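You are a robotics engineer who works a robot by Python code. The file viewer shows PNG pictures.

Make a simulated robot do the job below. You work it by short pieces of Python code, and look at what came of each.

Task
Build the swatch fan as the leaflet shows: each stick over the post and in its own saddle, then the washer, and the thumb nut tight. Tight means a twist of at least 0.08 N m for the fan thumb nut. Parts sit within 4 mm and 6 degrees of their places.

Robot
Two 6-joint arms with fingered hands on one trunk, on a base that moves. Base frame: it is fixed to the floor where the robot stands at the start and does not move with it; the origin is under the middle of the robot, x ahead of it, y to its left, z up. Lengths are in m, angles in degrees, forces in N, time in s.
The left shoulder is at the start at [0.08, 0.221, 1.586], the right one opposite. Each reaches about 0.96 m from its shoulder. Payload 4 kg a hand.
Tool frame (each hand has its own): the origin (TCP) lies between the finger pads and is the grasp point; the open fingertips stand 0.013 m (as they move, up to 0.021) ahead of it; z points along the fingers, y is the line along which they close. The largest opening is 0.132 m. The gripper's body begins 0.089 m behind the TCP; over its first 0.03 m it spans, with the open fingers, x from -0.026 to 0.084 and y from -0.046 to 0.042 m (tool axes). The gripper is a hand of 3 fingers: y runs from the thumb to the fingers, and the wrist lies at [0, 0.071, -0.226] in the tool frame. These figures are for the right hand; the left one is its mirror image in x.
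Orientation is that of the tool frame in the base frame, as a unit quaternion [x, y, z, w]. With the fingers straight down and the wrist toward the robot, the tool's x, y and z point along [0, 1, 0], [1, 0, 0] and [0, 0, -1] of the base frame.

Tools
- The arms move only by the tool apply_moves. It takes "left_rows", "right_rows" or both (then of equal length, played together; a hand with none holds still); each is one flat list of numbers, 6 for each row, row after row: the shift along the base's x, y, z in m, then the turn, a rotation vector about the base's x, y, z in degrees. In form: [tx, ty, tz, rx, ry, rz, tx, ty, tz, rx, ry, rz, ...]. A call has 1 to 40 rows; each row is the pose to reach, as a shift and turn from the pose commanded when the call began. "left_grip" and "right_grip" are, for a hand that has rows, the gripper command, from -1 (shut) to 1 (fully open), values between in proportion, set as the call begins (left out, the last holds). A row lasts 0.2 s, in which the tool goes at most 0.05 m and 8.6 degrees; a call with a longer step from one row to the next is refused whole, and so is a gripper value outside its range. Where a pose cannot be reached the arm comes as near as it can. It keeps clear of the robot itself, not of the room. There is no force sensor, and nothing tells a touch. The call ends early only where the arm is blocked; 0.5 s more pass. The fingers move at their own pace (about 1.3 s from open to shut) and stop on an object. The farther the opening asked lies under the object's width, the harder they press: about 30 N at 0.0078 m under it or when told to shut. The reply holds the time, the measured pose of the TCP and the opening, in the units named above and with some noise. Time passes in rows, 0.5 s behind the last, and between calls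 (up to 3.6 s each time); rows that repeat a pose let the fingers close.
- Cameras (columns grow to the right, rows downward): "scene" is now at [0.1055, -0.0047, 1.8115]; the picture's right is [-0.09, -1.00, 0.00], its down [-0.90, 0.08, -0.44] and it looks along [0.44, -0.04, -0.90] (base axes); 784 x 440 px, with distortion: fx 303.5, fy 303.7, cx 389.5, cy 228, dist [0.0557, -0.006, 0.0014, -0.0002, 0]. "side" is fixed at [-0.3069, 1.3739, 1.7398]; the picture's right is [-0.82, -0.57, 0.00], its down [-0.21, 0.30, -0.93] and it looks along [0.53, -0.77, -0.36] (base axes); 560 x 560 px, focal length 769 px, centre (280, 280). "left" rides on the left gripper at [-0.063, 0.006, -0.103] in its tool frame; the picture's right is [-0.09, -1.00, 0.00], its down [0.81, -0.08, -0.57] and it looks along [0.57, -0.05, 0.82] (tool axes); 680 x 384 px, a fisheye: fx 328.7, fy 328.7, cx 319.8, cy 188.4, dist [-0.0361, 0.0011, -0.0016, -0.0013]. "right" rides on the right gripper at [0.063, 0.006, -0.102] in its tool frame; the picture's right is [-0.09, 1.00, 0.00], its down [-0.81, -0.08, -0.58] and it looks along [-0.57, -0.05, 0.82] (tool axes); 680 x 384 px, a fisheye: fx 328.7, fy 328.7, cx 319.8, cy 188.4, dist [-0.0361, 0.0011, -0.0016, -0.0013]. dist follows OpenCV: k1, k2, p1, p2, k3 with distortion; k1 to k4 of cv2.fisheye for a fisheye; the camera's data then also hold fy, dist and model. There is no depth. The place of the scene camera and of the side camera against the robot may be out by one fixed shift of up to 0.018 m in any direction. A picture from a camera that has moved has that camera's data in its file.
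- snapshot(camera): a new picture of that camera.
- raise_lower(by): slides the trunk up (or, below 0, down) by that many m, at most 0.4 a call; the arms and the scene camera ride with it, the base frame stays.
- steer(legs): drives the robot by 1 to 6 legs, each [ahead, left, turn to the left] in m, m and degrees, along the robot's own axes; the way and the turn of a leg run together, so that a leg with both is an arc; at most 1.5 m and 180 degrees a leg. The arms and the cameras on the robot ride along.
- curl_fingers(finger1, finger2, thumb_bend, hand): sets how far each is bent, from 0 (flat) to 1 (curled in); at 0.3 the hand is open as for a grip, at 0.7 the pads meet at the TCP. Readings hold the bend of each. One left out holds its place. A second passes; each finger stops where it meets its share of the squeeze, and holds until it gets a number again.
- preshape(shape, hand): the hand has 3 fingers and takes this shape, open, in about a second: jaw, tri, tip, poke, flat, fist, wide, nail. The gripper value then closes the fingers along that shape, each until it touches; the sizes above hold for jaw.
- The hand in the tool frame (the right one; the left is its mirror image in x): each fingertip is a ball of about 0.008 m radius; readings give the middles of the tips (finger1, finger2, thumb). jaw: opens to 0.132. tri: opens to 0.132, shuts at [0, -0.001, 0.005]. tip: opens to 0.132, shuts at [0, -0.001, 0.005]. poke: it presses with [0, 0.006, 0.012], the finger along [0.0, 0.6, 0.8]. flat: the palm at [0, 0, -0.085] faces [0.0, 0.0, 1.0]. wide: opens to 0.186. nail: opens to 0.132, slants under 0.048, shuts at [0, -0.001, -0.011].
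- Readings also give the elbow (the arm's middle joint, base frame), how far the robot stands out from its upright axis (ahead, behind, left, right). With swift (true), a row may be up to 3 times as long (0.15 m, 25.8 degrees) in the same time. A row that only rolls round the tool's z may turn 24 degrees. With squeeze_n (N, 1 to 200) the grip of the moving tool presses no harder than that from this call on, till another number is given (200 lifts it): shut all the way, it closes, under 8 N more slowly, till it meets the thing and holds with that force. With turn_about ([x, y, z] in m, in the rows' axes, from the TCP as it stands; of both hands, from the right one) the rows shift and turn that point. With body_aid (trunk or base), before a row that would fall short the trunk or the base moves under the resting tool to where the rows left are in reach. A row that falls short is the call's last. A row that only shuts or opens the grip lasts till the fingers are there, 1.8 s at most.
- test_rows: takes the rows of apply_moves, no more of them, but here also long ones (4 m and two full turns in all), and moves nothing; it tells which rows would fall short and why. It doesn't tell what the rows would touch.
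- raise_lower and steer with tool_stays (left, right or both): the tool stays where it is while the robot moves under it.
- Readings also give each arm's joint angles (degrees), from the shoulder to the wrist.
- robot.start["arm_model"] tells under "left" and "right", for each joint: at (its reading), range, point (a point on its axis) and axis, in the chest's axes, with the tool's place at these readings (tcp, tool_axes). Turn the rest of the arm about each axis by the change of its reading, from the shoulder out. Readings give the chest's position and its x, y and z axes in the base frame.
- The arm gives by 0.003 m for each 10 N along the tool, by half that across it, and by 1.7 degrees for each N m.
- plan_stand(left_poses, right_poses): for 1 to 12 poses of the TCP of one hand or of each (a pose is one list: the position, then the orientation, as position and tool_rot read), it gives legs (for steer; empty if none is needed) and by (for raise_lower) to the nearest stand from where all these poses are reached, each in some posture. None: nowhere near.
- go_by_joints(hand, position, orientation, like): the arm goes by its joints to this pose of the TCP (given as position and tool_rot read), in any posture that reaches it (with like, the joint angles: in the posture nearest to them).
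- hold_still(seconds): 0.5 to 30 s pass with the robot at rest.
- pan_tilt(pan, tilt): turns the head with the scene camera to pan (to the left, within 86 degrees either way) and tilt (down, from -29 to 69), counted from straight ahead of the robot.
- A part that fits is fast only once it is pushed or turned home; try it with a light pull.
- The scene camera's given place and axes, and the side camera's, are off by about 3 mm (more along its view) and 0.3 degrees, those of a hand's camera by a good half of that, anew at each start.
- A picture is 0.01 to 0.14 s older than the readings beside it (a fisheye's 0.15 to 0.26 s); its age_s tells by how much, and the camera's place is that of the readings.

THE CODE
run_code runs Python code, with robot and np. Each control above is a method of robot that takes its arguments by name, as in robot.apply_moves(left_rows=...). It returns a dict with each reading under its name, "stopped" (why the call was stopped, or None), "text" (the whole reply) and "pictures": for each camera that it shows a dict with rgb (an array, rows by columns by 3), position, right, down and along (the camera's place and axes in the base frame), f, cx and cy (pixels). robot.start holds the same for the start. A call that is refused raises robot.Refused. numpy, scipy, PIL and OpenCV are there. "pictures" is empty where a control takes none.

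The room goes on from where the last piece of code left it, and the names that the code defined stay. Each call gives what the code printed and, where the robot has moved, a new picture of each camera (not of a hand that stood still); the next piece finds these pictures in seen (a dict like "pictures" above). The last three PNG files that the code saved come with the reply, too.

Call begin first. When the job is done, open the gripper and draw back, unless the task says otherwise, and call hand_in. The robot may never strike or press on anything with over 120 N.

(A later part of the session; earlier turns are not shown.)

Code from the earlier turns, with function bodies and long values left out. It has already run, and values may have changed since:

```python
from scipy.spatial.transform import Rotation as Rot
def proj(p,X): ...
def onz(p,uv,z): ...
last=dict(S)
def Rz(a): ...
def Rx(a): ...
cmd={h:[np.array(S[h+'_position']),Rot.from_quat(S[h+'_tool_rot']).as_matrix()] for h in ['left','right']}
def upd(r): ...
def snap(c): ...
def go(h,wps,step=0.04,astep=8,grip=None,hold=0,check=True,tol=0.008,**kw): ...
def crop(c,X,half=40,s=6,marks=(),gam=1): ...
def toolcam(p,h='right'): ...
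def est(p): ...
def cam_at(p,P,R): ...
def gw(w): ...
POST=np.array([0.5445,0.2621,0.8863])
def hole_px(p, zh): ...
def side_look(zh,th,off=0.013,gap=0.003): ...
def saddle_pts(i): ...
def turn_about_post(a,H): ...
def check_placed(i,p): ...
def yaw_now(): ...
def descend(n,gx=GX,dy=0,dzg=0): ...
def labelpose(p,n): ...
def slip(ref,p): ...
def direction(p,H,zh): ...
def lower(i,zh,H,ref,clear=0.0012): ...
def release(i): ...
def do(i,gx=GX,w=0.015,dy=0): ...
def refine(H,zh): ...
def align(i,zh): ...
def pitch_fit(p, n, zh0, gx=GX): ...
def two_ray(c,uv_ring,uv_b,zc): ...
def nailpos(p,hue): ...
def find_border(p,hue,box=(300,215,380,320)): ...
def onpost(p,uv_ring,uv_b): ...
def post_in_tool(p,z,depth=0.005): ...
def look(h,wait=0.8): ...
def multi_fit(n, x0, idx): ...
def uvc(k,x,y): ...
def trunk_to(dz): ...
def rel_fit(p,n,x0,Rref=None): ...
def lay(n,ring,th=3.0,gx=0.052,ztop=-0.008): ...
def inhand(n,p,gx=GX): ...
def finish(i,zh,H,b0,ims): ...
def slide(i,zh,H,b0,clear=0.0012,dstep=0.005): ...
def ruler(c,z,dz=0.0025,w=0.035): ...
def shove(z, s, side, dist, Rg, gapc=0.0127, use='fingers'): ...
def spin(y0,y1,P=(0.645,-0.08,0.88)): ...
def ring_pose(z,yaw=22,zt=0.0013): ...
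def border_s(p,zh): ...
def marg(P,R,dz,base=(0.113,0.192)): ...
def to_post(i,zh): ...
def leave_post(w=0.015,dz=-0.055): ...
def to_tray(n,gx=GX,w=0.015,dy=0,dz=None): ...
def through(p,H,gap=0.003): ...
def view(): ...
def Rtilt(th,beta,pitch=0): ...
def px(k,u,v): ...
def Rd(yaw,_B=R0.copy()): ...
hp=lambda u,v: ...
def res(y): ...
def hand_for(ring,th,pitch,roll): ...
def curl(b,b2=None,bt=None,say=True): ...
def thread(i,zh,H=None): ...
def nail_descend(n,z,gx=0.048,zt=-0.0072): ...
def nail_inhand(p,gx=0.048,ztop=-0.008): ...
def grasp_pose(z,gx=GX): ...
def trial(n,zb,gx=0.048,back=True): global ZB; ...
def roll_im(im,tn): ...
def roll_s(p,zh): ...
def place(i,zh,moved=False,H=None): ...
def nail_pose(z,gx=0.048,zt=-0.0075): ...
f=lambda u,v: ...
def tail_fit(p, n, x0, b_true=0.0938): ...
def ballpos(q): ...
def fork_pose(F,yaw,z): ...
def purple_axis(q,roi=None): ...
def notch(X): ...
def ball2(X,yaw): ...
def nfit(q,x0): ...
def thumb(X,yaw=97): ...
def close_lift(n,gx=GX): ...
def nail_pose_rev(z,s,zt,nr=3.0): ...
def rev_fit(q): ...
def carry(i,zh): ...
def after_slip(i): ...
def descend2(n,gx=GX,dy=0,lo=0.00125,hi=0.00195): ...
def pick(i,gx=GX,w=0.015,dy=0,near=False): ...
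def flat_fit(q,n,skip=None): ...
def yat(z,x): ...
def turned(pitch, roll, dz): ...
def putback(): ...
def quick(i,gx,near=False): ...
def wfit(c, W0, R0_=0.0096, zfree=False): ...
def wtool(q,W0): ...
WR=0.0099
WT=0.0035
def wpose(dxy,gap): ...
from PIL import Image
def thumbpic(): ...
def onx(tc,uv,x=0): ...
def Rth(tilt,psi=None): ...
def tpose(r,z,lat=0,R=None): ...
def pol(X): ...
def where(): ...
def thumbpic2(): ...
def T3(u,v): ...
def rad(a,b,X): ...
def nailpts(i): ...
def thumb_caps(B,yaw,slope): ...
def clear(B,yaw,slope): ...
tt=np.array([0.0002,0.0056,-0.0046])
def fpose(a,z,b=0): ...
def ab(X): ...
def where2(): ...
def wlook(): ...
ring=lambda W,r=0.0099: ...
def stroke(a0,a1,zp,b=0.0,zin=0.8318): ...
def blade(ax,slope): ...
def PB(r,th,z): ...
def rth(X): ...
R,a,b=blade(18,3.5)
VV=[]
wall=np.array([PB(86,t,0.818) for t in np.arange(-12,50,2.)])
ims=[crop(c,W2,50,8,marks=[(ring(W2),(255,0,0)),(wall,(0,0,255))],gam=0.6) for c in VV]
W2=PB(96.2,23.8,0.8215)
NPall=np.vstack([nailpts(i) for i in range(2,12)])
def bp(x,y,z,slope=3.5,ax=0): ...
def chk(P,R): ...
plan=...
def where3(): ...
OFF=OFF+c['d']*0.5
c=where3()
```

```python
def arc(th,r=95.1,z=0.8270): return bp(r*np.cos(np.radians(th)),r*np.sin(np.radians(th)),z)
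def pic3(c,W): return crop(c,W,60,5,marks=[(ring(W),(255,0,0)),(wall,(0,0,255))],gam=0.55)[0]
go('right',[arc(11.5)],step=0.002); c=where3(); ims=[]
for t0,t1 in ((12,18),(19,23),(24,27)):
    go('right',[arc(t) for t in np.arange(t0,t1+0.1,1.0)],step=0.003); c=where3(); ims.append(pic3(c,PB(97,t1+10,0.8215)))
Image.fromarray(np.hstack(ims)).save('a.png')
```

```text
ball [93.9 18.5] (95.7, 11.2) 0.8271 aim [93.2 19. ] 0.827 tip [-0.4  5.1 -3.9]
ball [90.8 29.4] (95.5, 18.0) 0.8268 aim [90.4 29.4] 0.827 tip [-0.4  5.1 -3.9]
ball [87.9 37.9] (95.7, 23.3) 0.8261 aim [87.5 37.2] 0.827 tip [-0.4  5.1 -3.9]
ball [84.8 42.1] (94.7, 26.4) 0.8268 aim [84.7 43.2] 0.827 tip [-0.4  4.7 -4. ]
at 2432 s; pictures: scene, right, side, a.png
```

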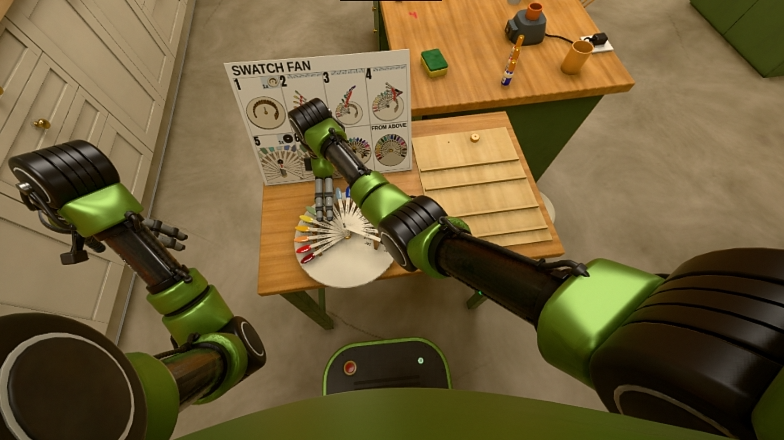

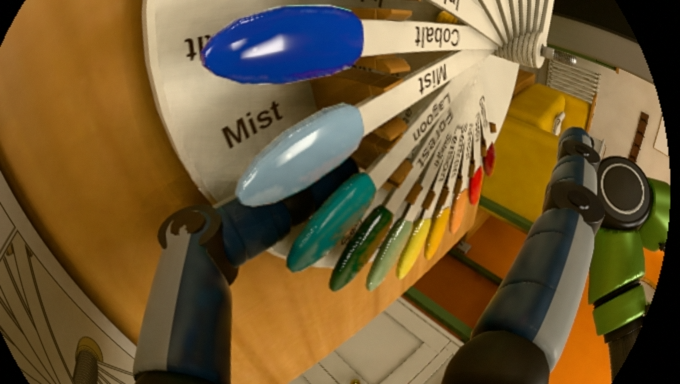

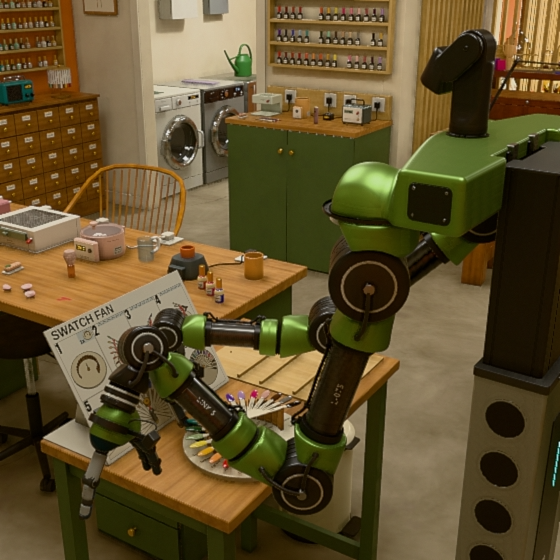

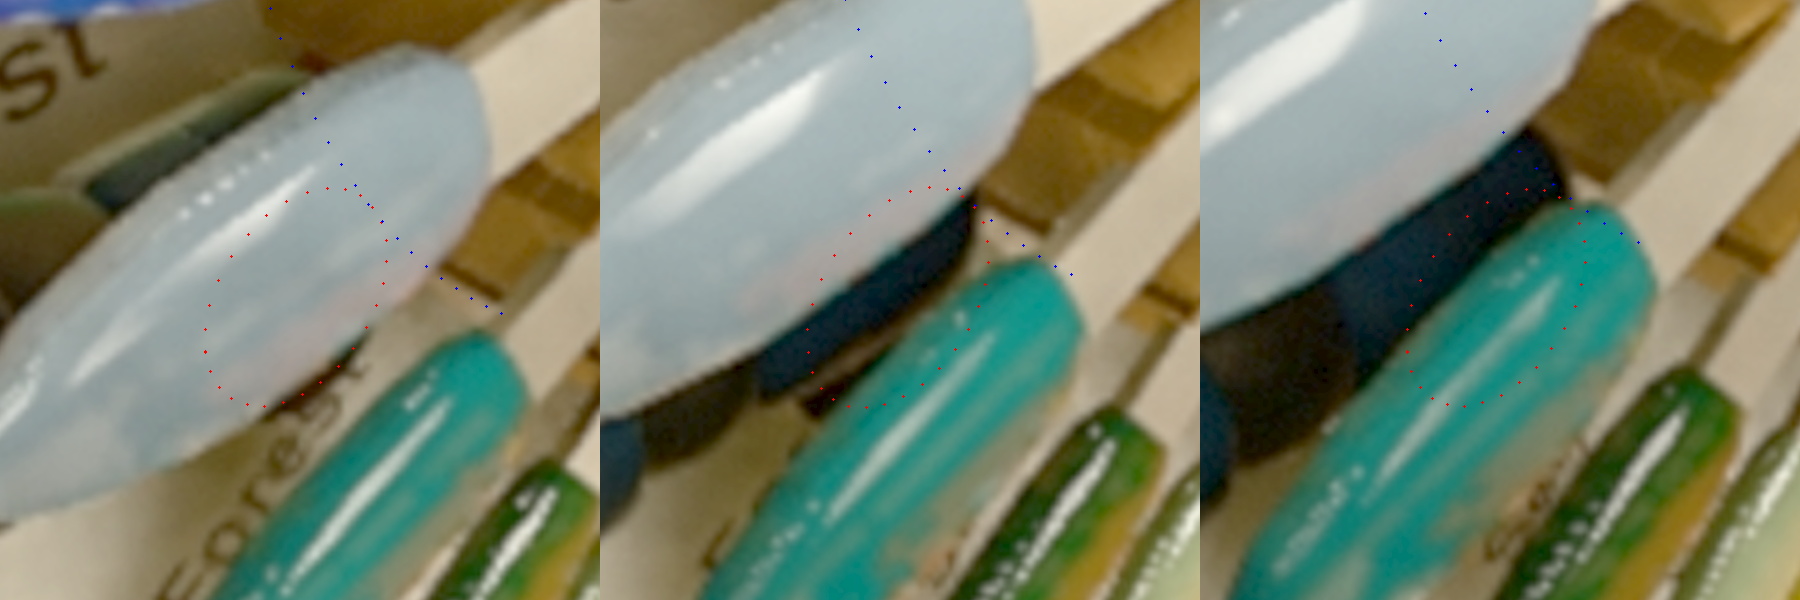

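```python
ims=[]
for t0,t1 in ((28,30),(31,33)):
    go('right',[arc(t) for t in np.arange(t0,t1+0.1,1.0)],step=0.003); c=where3(); ims.append(pic3(c,PB(103,t1+9,0.8215)))
Image.fromarray(np.hstack(ims)).save('a.png')
```

```text
ball [82.2 46.6] (94.5, 29.6) 0.8262 aim [82.4 47.5] 0.827 tip [ 0.3  5.4 -3.7]
ball [80.2 52.2] (95.7, 33.1) 0.8262 aim [79.8 51.8] 0.827 tip [ 0.   4.1 -2.9]
at 2436 s; pictures: scene, right, side, a.png
```

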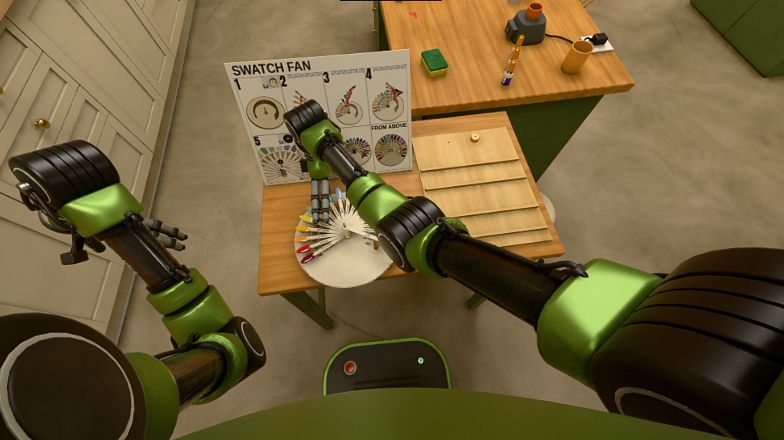

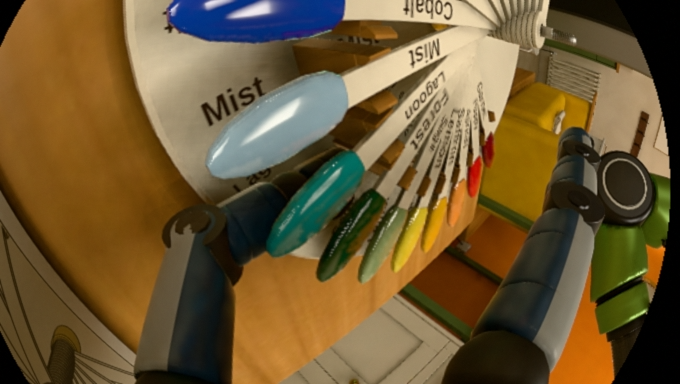

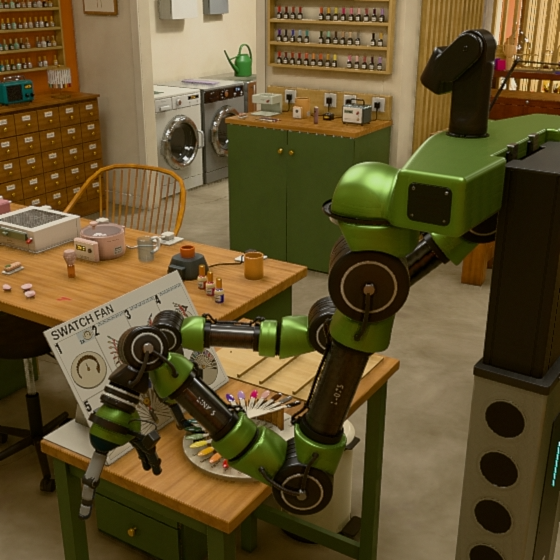

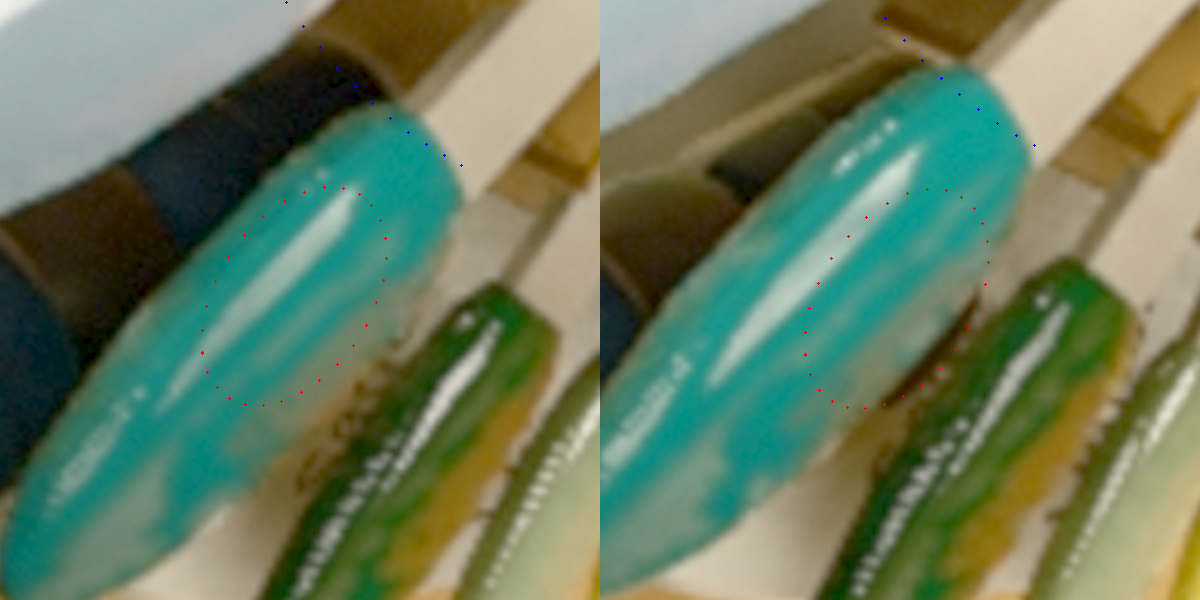

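```python
ims=[]
go('right',[arc(t,95.6) for t in np.arange(34,38.1,1.0)],step=0.003); c=where3(); ims.append(pic3(c,PB(106,46,0.8215)))
go('right',[arc(t,95.8) for t in np.arange(39,42.1,1.0)],step=0.003); c=where3(); ims.append(pic3(c,PB(109,48,0.8215)))
go('right',[bp(70.5,72,0.8270)],step=0.002); c=where3(); ims.append(pic3(c,PB(115,50,0.8215)))
Image.fromarray(np.hstack(ims)).save('a.png')
```

```text
ball [76.  58.6] (96.0, 37.6) 0.8269 aim [75.3 58.9] 0.827 tip [ 0.   4.1 -2.9]
ball [71.6 64.1] (96.1, 41.8) 0.8272 aim [71.2 64.1] 0.827 tip [ 0.   4.1 -2.9]
ball [70.3 71.6] (100.4, 45.5) 0.8262 aim [70.5 72. ] 0.827 tip [ 0.   4.1 -2.9]
at 2444 s; pictures: scene, right, side, a.png
```

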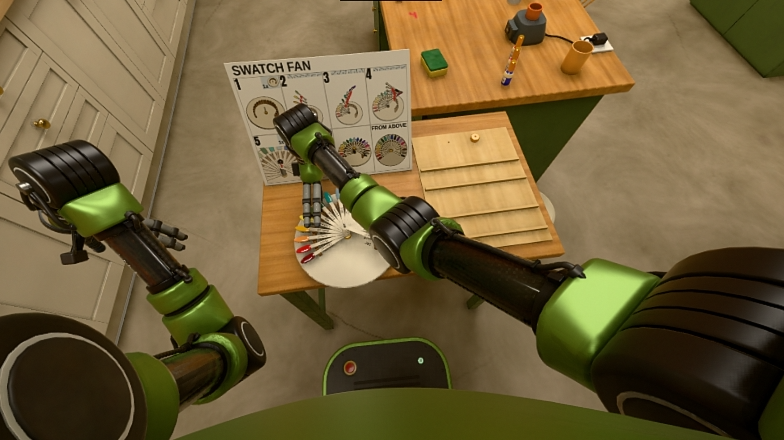

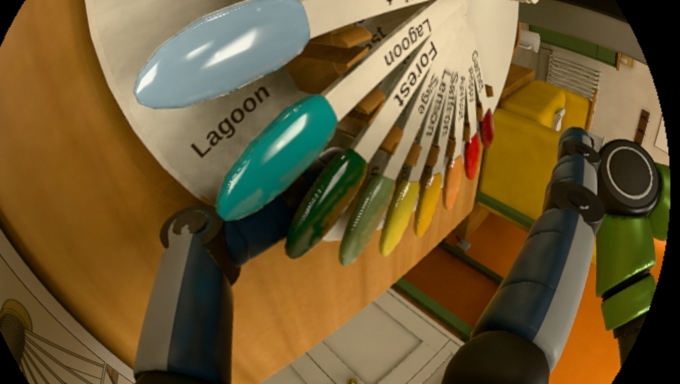

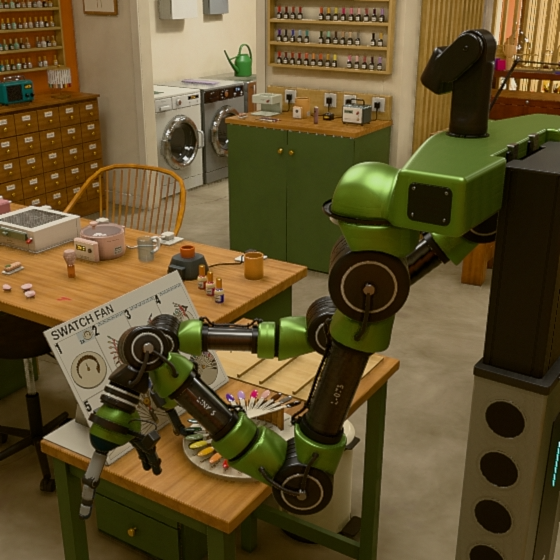

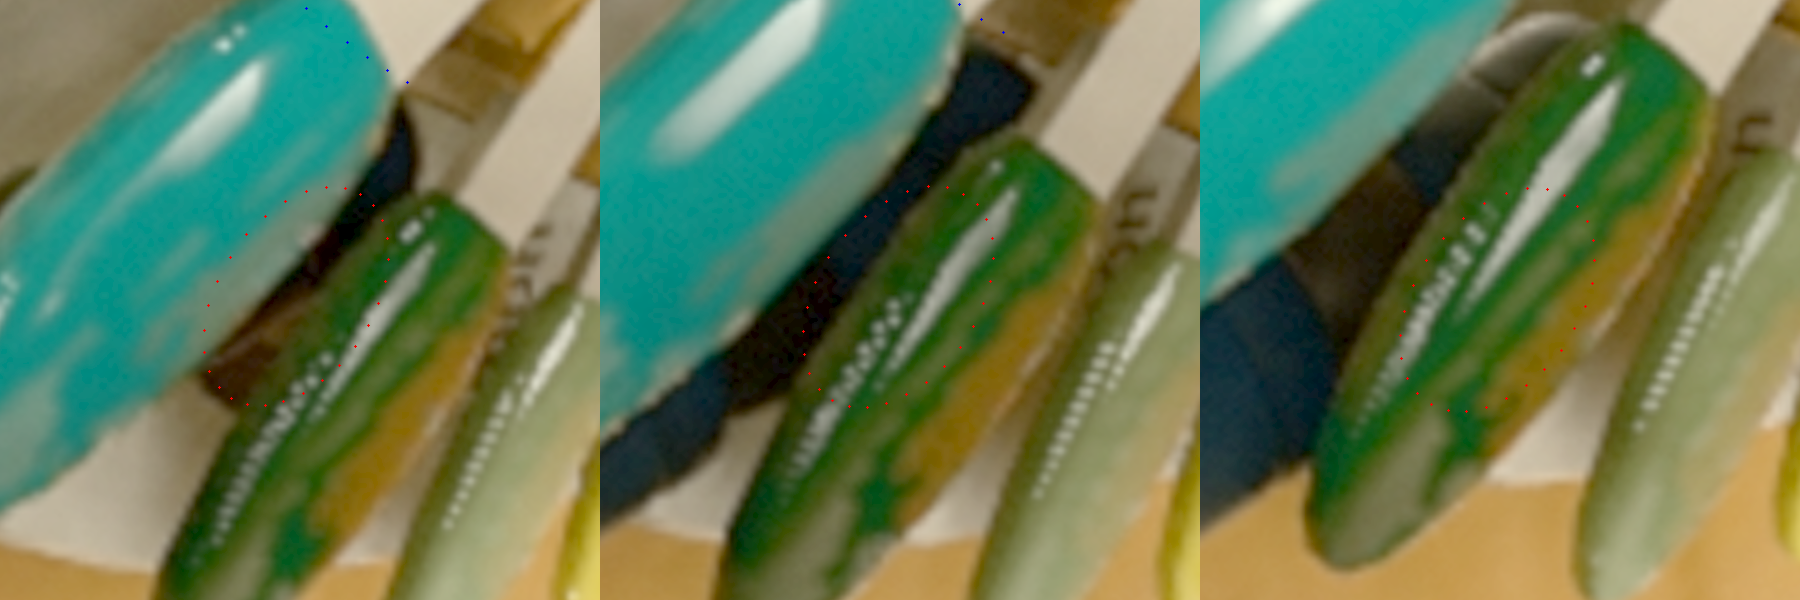

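```python
ims=[]
for y in (84,95,104):
    go('right',[bp(70.5,y,0.8270)],step=0.002); c=where3(); ims.append(crop(c,np.array([POST[0]+0.074,POST[1]+y/1000+0.016,0.82]),60,5,gam=0.6)[0])
Image.fromarray(np.hstack(ims)).save('a.png')
```

```text
ball [71.  83.2] (109.3, 49.5) 0.8266 aim [70.5 84. ] 0.827 tip [ 0.   4.1 -2.9]
ball [70.9 95.4] (118.8, 53.4) 0.8262 aim [70.5 95. ] 0.827 tip [ 0.   4.1 -2.9]
ball [ 71.3 103.8] (125.9, 55.5) 0.8267 aim [ 70.5 104. ] 0.827 tip [ 0.   4.1 -2.9]
at 2451 s; pictures: scene, right, side, a.png
```

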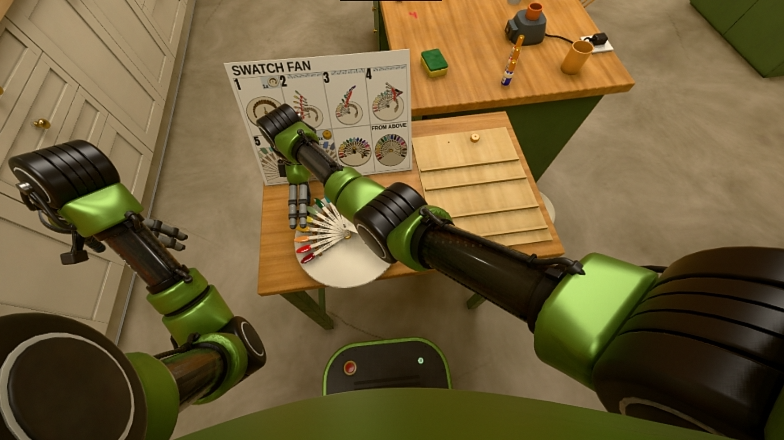

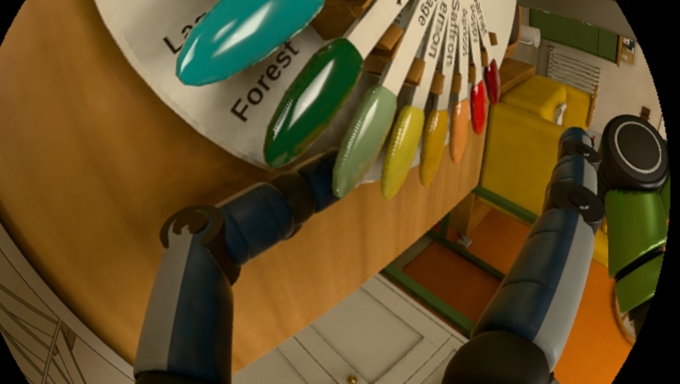

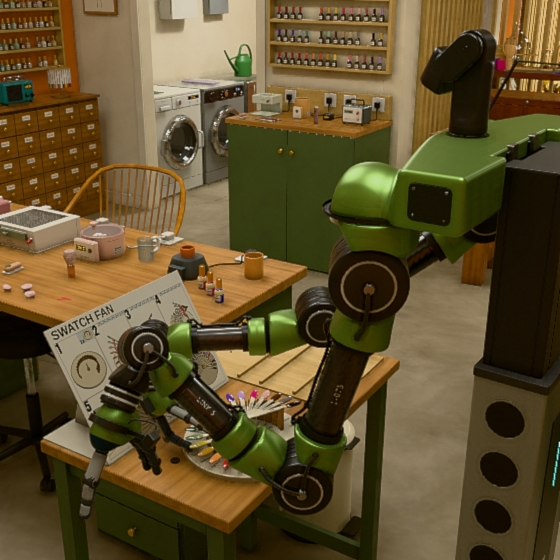

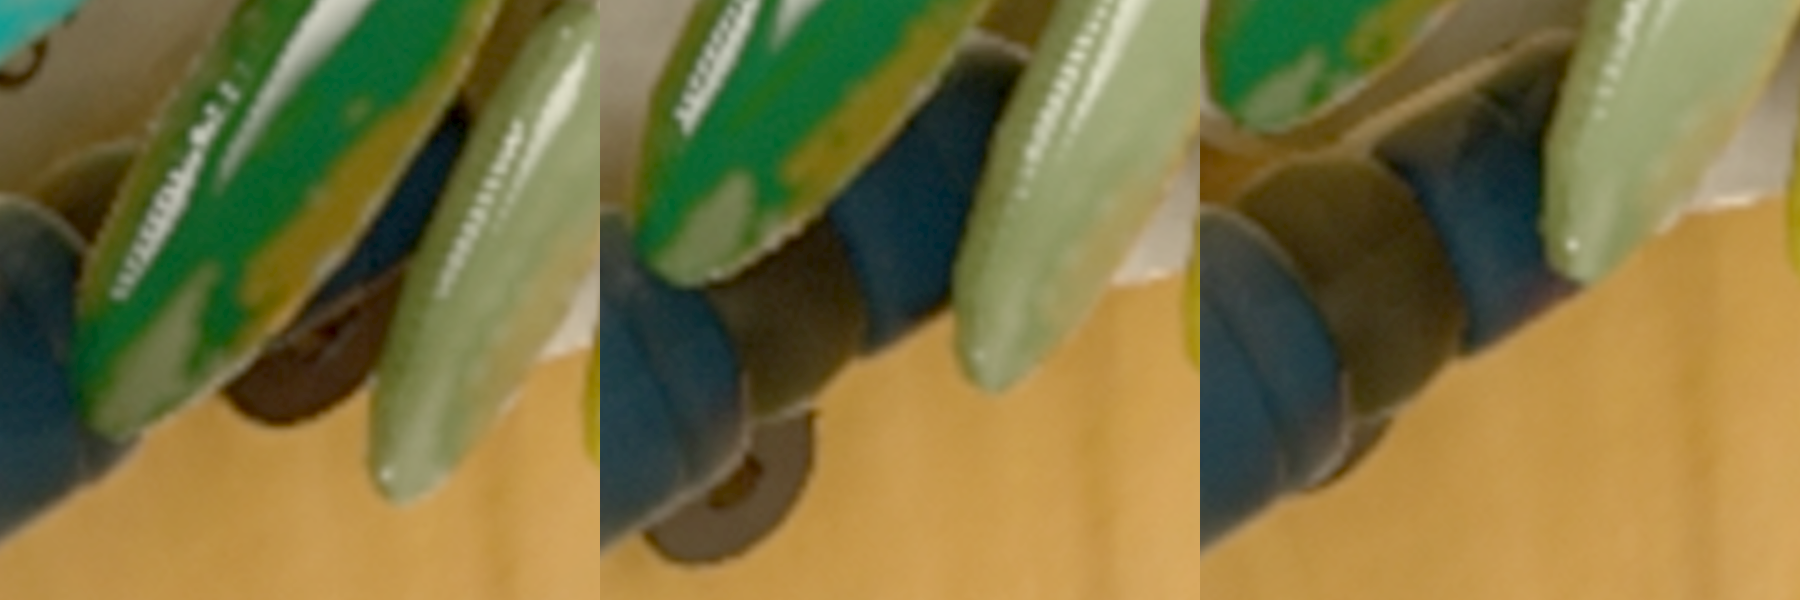

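```python
print(chk(*bp(100,106,0.828)),chk(*bp(100,106,0.86,8)))
go('right',[bp(84,104,0.828),bp(100,106,0.829)],step=0.004)
go('right',[bp(100,106,0.86,8),bp(100,120,0.89,20)],step=0.012,astep=4)
p=look('right'); Pe,Re=est(p); c=cam_at(p,Pe,Re)
Wg=np.array([POST[0]+0.105,POST[1]+0.13,0.8095])
im,inf=crop(c,Wg,70,6,gam=0.7); Image.fromarray(im).save('a.png'); print(inf)
print(WR,WT)
```

```text
nails 12.2 leaflet 18 washer 68.2 marg -50 nails 16.4 leaflet 43 washer 68.2 marg 28
(203, 56, 6)
0.0099 0.0035
at 2456 s; pictures: scene, right, side, a.png
```

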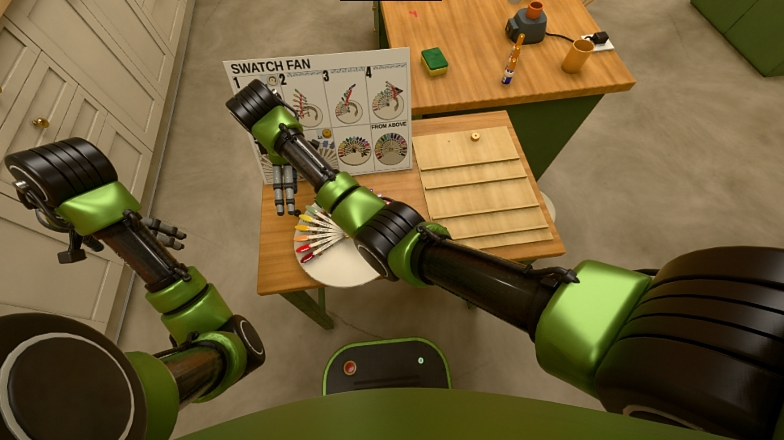

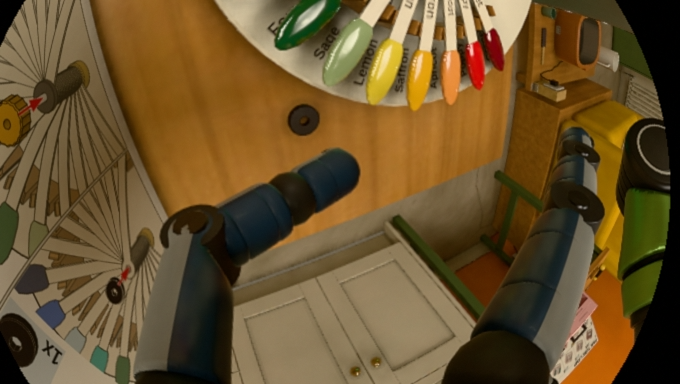

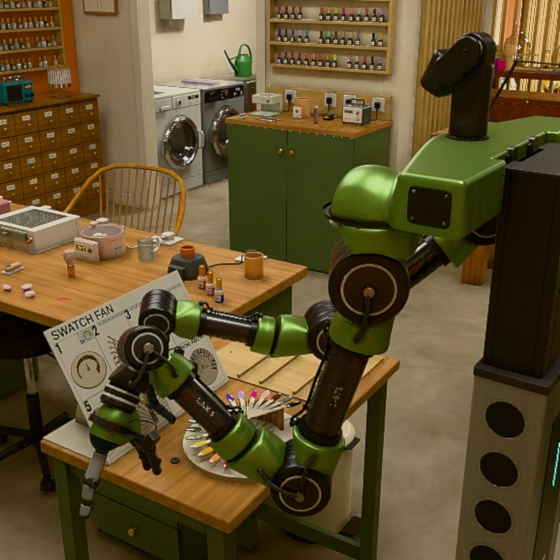

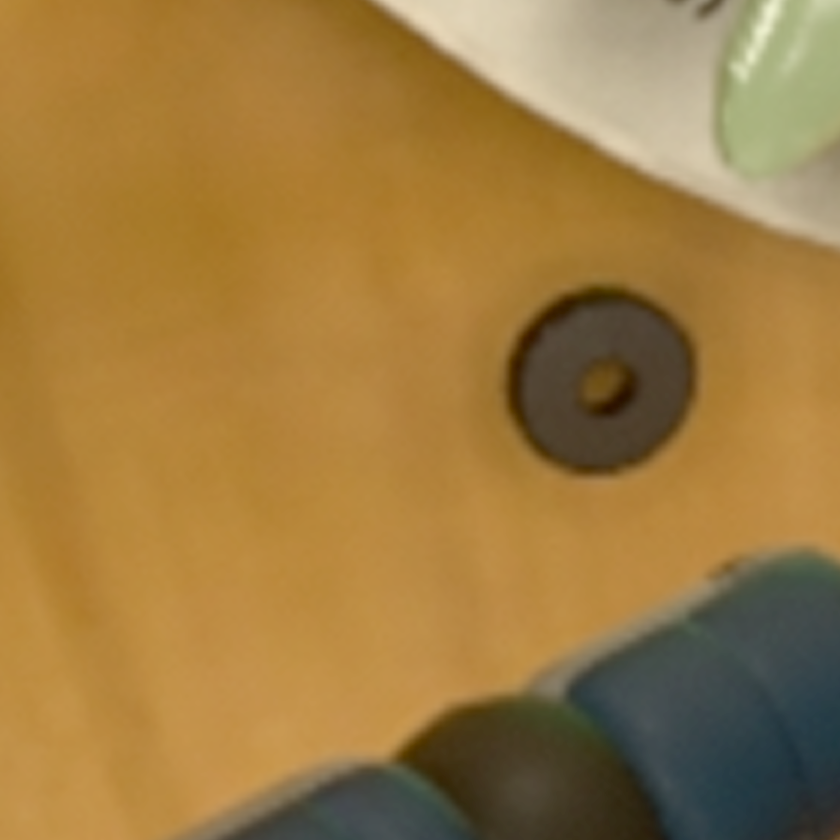

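```python
u0,v0,s=inf
W3=np.array(onz(c,(u0+604/s,v0+383/s),0.8095)).reshape(3); W3,r,n=wfit(c,W3); print(W3,rth(W3),r,n)
for psi in (-90,-60,-40,-20,90,110,130,140,150,180):
    R=Rd(psi); print(psi,[round(marg(np.r_[W3[:2],0.802],R,dz)) for dz in (-0.1,-0.15,-0.2,-0.27,-0.33)],[round(marg(np.r_[POST[:2],0.885],R,dz)) for dz in (-0.1,-0.15,-0.2,-0.27,-0.33)])
```

```text
[0.6301 0.3932 0.8095] (156.6, 56.9) 0.009726192842865368 22
-90 [-51, 40, 51, 41, 33] [40, 34, 27, 17, 9]
-60 [-53, -50, 37, 26, 19] [22, 16, 10, 2, -4]
-40 [-55, -52, 19, 17, 9] [11, 5, -1, -9, -15]
-20 [-57, -54, -52, 10, 0] [1, -6, -12, -20, -25]
90 [-58, -56, -53, -50, -5] [-3, -10, -16, -24, -30]
110 [-57, -54, -52, 11, 1] [6, 0, -6, -14, -19]
130 [-55, -52, 23, 18, 10] [17, 11, 5, -3, -9]
140 [-54, -51, 34, 22, 15] [23, 17, 11, 3, -4]
150 [-53, -50, 38, 27, 20] [29, 23, 16, 8, 1]
180 [-50, 41, 50, 42, 34] [42, 38, 32, 22, 13]
at 2456 s; pictures: none, as the robot has not moved
```

```python
def Rn(psi): return Rz(psi-90)@Rx(2.5)@Rd(90)
PSI=142
go('right',[(np.r_[W3[0]-0.01,W3[1]-0.01,0.92],Rd(170))],step=0.02,astep=6)
trunk_to(-0.21)
go('right',[(np.r_[W3[:2],0.90],Rn(PSI))],step=0.02,astep=6)
upd(robot.preshape(shape='nail',hand='right'))
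go('right',[(np.r_[W3[:2],0.895],Rn(PSI))],grip=gw(0.028),hold=6)
print(last['right_gripper_width'],last['right_fingertips'])
go('right',[(np.r_[W3[:2],0.822],Rn(PSI))],step=0.015)
p=look('right'); Pe,Re=est(p); c=cam_at(p,Pe,Re); print(Pe-cmd['right'][0],last['right_gripper_width'],last['right_fingertips'],last['right_joint angles'])
W3b,r,n=wfit(c,W3); print(W3b,r,n, 'tool',(Re.T@(W3b-Pe)*1000).round(1))
Image.fromarray(crop(c,W3,100,5,marks=[(ring(W3b),(255,0,0))],gam=0.7)[0]).save('a.png')
```

```text
trunk -0.21 [-0.5  0.6 -0.4]
0.0288 [[0.0118, 0.022, -0.011], [-0.0122, 0.0222, -0.0105], [0.0, -0.0223, -0.012]]
[ 0.     -0.0004 -0.0008] 0.028 [[0.0118, 0.022, -0.011], [-0.0123, 0.0225, -0.0094], [-0.0001, -0.0237, -0.0132]] [-49.5, 38.2, 0.0, 49.6, -37.7, -86.8, -90.7]
[0.627  0.3941 0.8095] 0.009691601703776736 20 tool [ 0.8  2.7 11.8]
at 2468 s; pictures: scene, right, left, side, a.png
```

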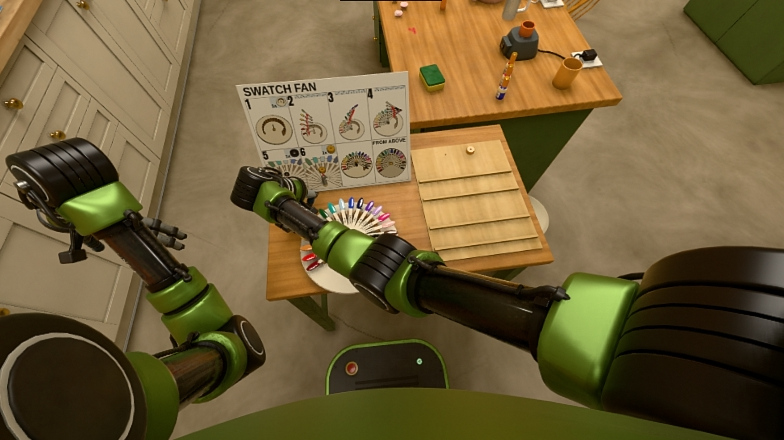

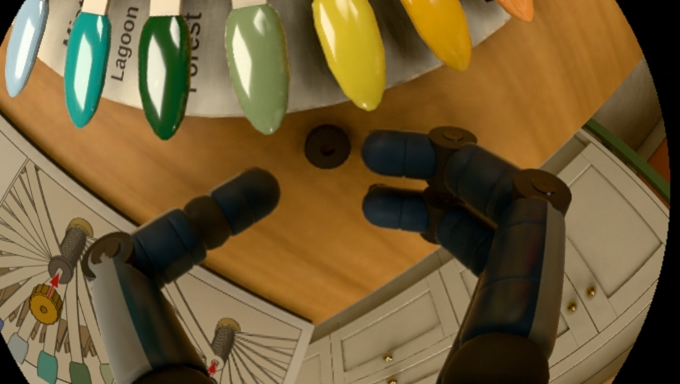

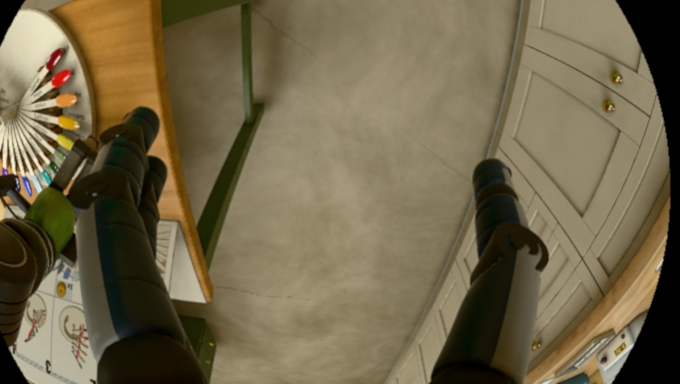

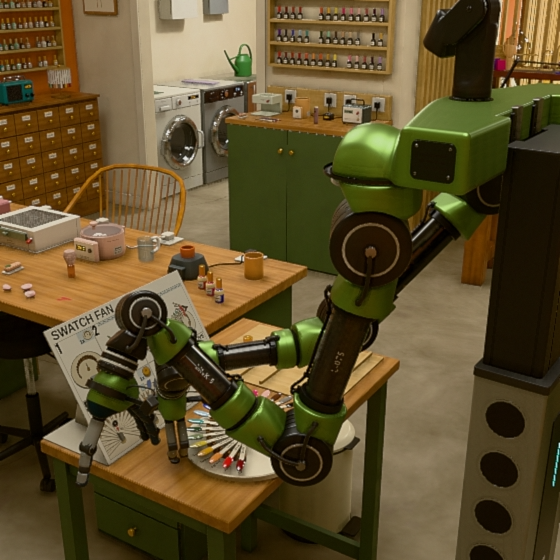

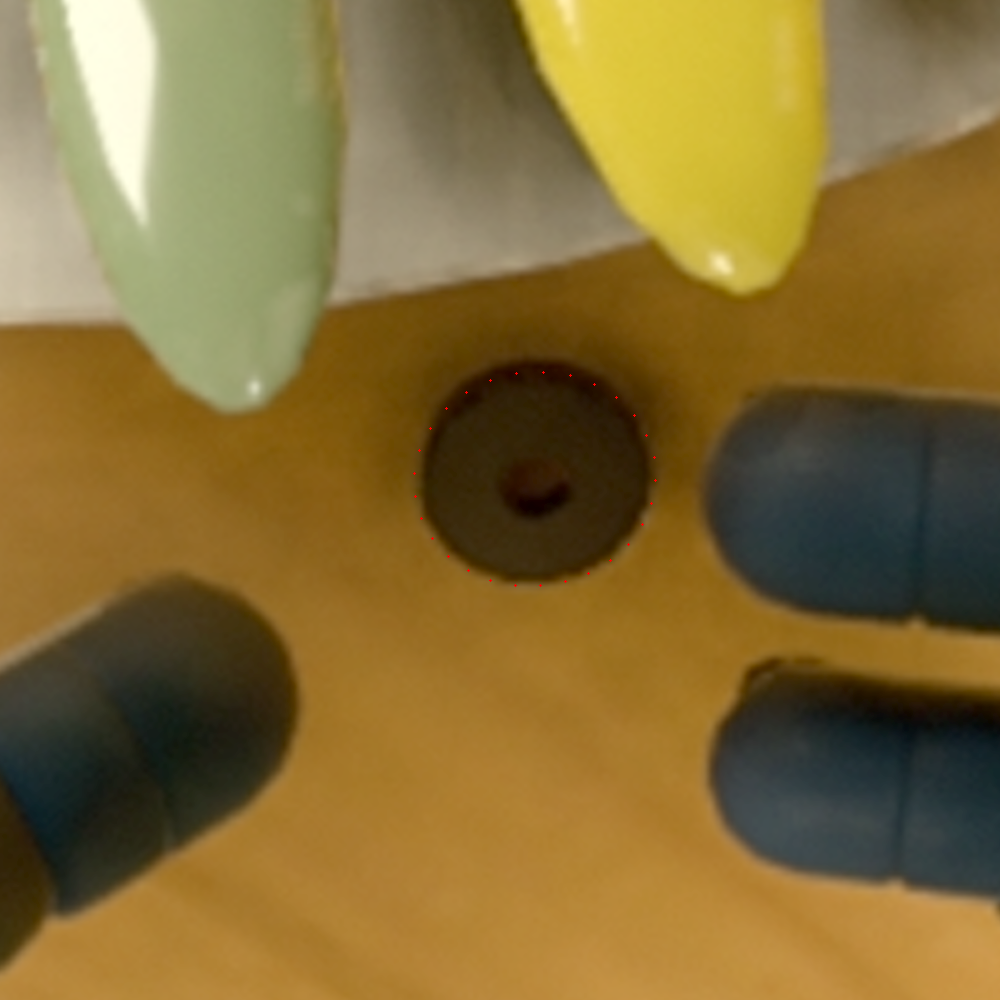

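```python
Rg=Rn(PSI)
def nail_down(W,zs,ty=0.001,zsurf=0.806):
    d=np.zeros(3)
    for z in zs:
        P=W-Rg@np.array([0,ty,(z-W[2])]); P[2]=z; P[:2]-=d[:2]
        go('right',[(P,Rg)],step=0.004); p=look('right'); Pe,Re=est(p); c=cam_at(p,Pe,Re)
        Wn,r,n=wfit(c,W); 
        if n>=12 and np.linalg.norm(Wn-W)<0.003: W=Wn
        d=0.5*d+0.5*(Pe-P)
        print('z',z,'est-cmd',((Pe-P)*1000).round(1),'washer tool',(Re.T@(Wn-Pe)*1000).round(1),n,(np.array(last['right_fingertips'])*1000).round(1).tolist())
    return W,c
W3,c=nail_down(W3b,(0.812,0.806,0.803,0.8015,0.800))
Image.fromarray(crop(c,W3,100,5,marks=[(ring(W3),(255,0,0))],gam=0.6)[0]).save('a.png')
```

```text
z 0.812 est-cmd [ 1.2 -0.8 -1. ] washer tool [0.1 1.2 1.6] 22 [[11.8, 22.0, -11.0], [-12.3, 22.5, -9.4], [-0.1, -23.7, -13.2]]
z 0.806 est-cmd [-0.3 -0.1 -0.8] washer tool [ 0.   1.2 -4.3] 22 [[11.8, 22.0, -11.0], [-12.3, 22.5, -9.4], [-0.1, -23.7, -13.2]]
z 0.803 est-cmd [ 0.8 -1.1 -0.5] washer tool [-0.2  1.2 -7. ] 22 [[11.8, 22.0, -11.0], [-12.3, 22.5, -9.4], [-0.1, -23.7, -13.2]]
z 0.8015 est-cmd [ 1.4 -0.2  1.3] washer tool [-1.1  1.1 -6.7] 22 [[11.8, 22.0, -11.0], [-12.3, 22.5, -9.4], [-0.1, -23.7, -13.2]]
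z 0.8 est-cmd [ 0.3 -0.9 -1.2] washer tool [  1.8   1.4 -10.6] 22 [[11.8, 22.0, -11.0], [-12.3, 22.5, -9.4], [-0.1, -23.7, -13.2]]
at 2476 s; pictures: scene, right, side, a.png
```

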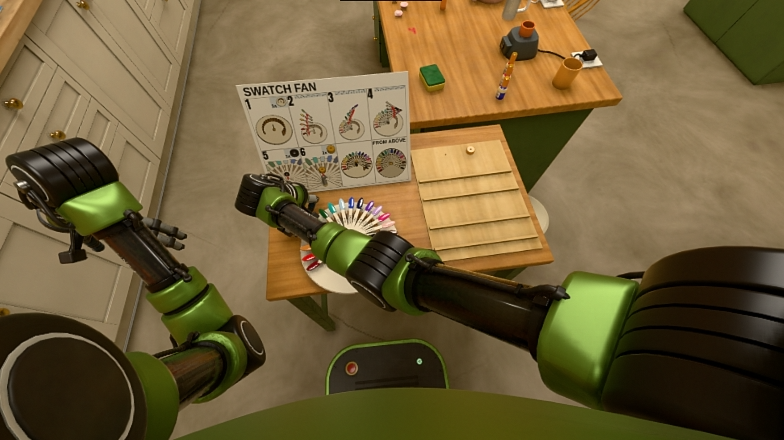

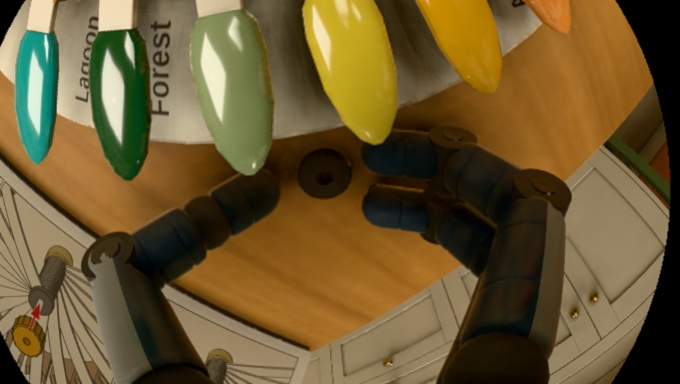

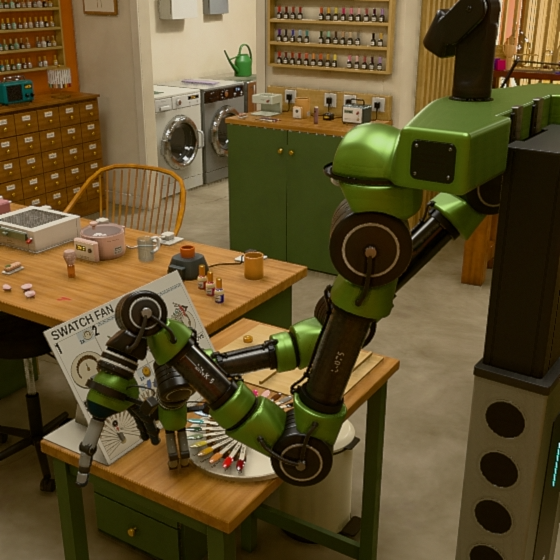

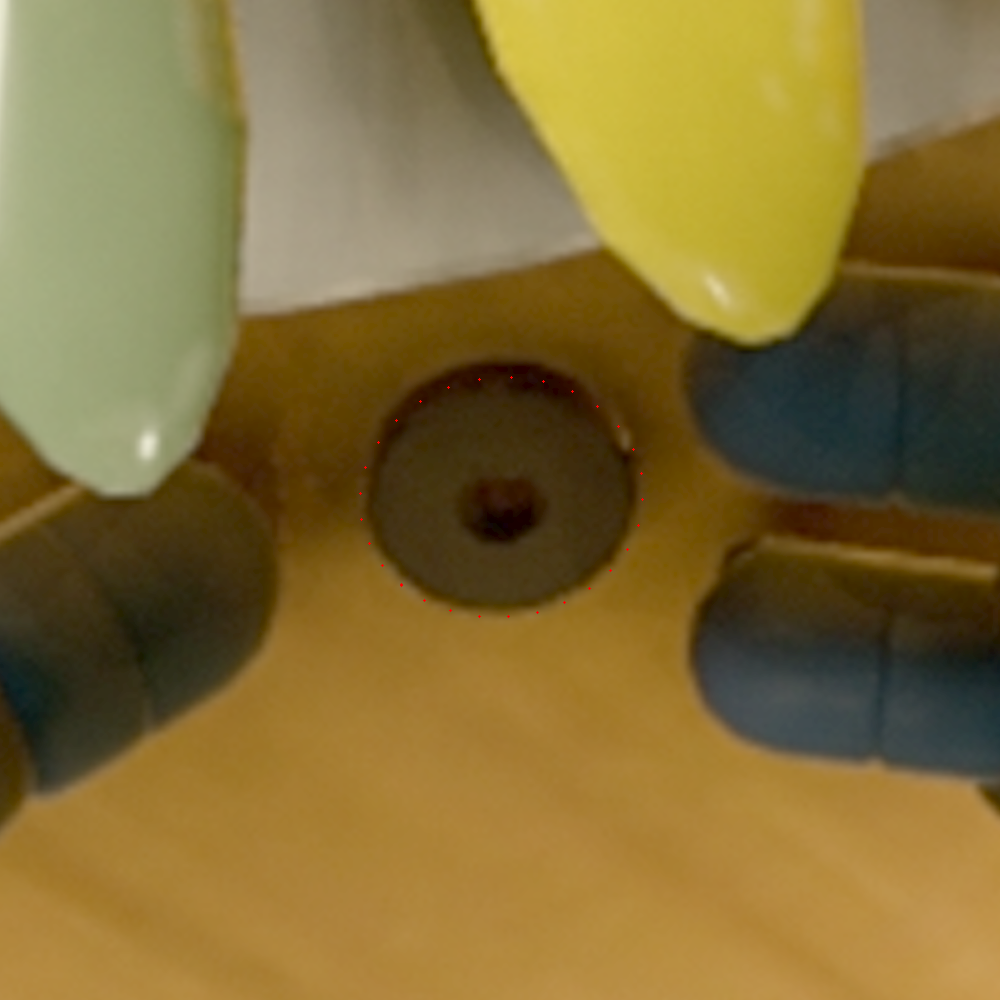

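```python
for z in (0.8095,0.8075,0.8055):
    Wn,r,n=wfit(c,np.array(onz(c,proj(c,W3)[0],z)).reshape(3),R0_=0.0097); print(z,Wn,round(r*1000,2),n)
W3=np.array(onz(c,proj(c,W3)[0],0.8075)).reshape(3)
W3,c=nail_down(W3,(0.7985,0.797))
Image.fromarray(crop(c,W3,100,5,marks=[(ring(W3),(255,0,0))],gam=0.6)[0]).save('a.png')
```

```text
0.8095 [0.627  0.3932 0.8095] 9.49 22
0.8075 [0.6278 0.3942 0.8075] 9.68 22
0.8055 [0.6286 0.3952 0.8055] 9.85 22
z 0.7985 est-cmd [ 0.6 -0.5 -0.5] washer tool [ 0.2  1.7 -9.5] 22 [[11.8, 22.0, -11.0], [-12.3, 22.5, -9.4], [-0.1, -23.7, -13.2]]
z 0.797 est-cmd [ 1. -1.  2.] washer tool [-0.1  1.8 -8.5] 22 [[11.8, 22.0, -11.0], [-12.3, 22.5, -9.4], [0.5, -22.1, -11.5]]
at 2479 s; pictures: scene, side, a.png
```

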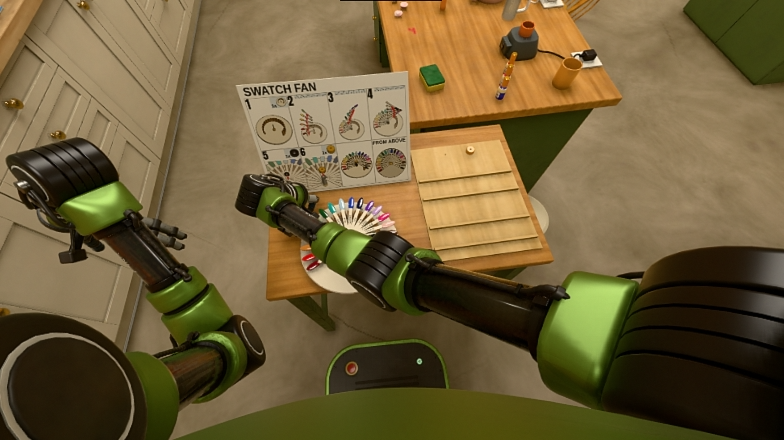

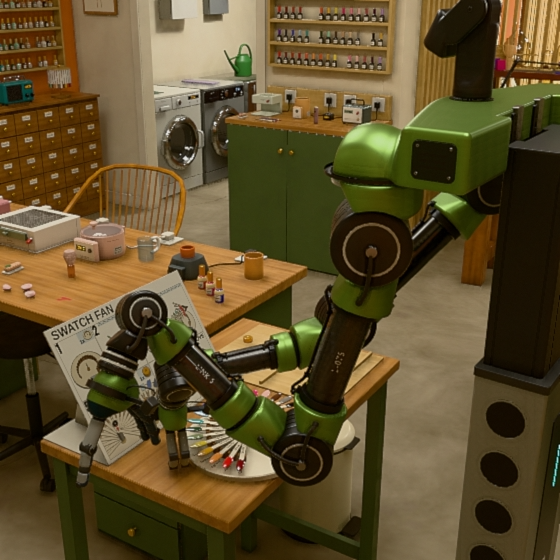

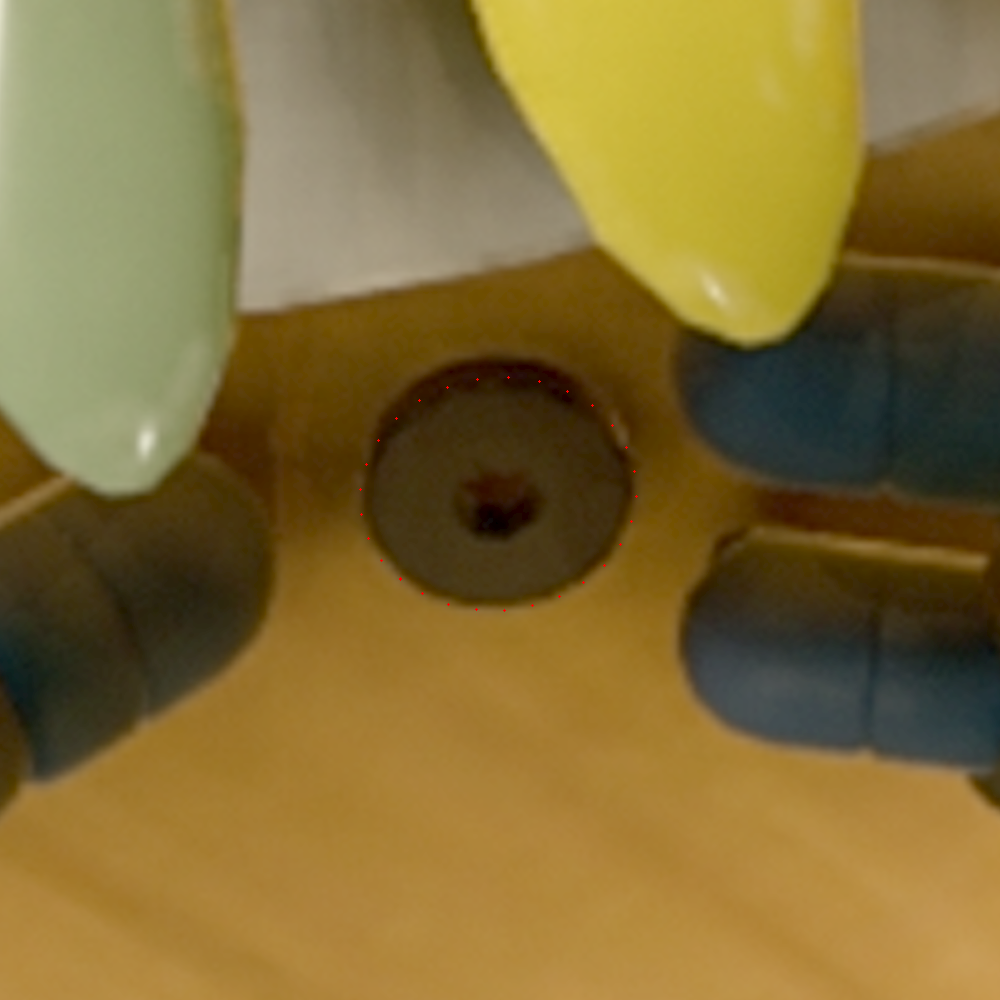

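```python
P0=cmd['right'][0].copy()
def tips(): return (np.array(last['right_fingertips'])*1000).round(1).tolist()
def gpic():
    q=snap('right'); return crop(toolcam(q),np.array([0,0,-0.008]),50,5,gam=0.55)[0],q
go('right',[(P0,Rg)],grip=-1,squeeze_n=5,check=False); print(last['time_s'],last['right_gripper_width'],tips())
ims=[gpic()[0]]
go('right',[(P0+[0,0,0.008],Rg)],step=0.004,check=False); print(last['time_s'],last['right_gripper_width'],tips()); ims.append(gpic()[0])
for k in range(4):
    upd(robot.hold_still(seconds=2)); print(last['time_s'],last['right_gripper_width'],tips()); im,q=gpic()
    if k in(1,3): ims.append(im)
Image.fromarray(np.vstack([np.hstack(ims[:2]),np.hstack(ims[2:])])).save('a.png')
```

```text
2480.0 0.0108 [[12.0, 11.4, -10.9], [-12.0, 13.5, -11.0], [0.7, -14.2, -13.3]]
2481.0 0.009 [[12.0, 11.4, -10.9], [-11.5, 11.6, -10.6], [0.7, -12.4, -13.5]]
2483.0 0.0082 [[11.7, 10.6, -10.1], [-11.4, 12.2, -10.3], [0.7, -12.4, -13.5]]
2485.0 0.0082 [[11.7, 10.6, -10.1], [-11.4, 12.2, -10.3], [0.7, -12.4, -13.5]]
2487.0 0.0082 [[11.7, 10.6, -10.1], [-11.4, 12.2, -10.3], [0.7, -12.4, -13.5]]
2489.0 0.0082 [[11.7, 10.6, -10.1], [-11.4, 12.2, -10.3], [0.7, -12.4, -13.5]]
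at 2489 s; pictures: scene, right, side, a.png
```

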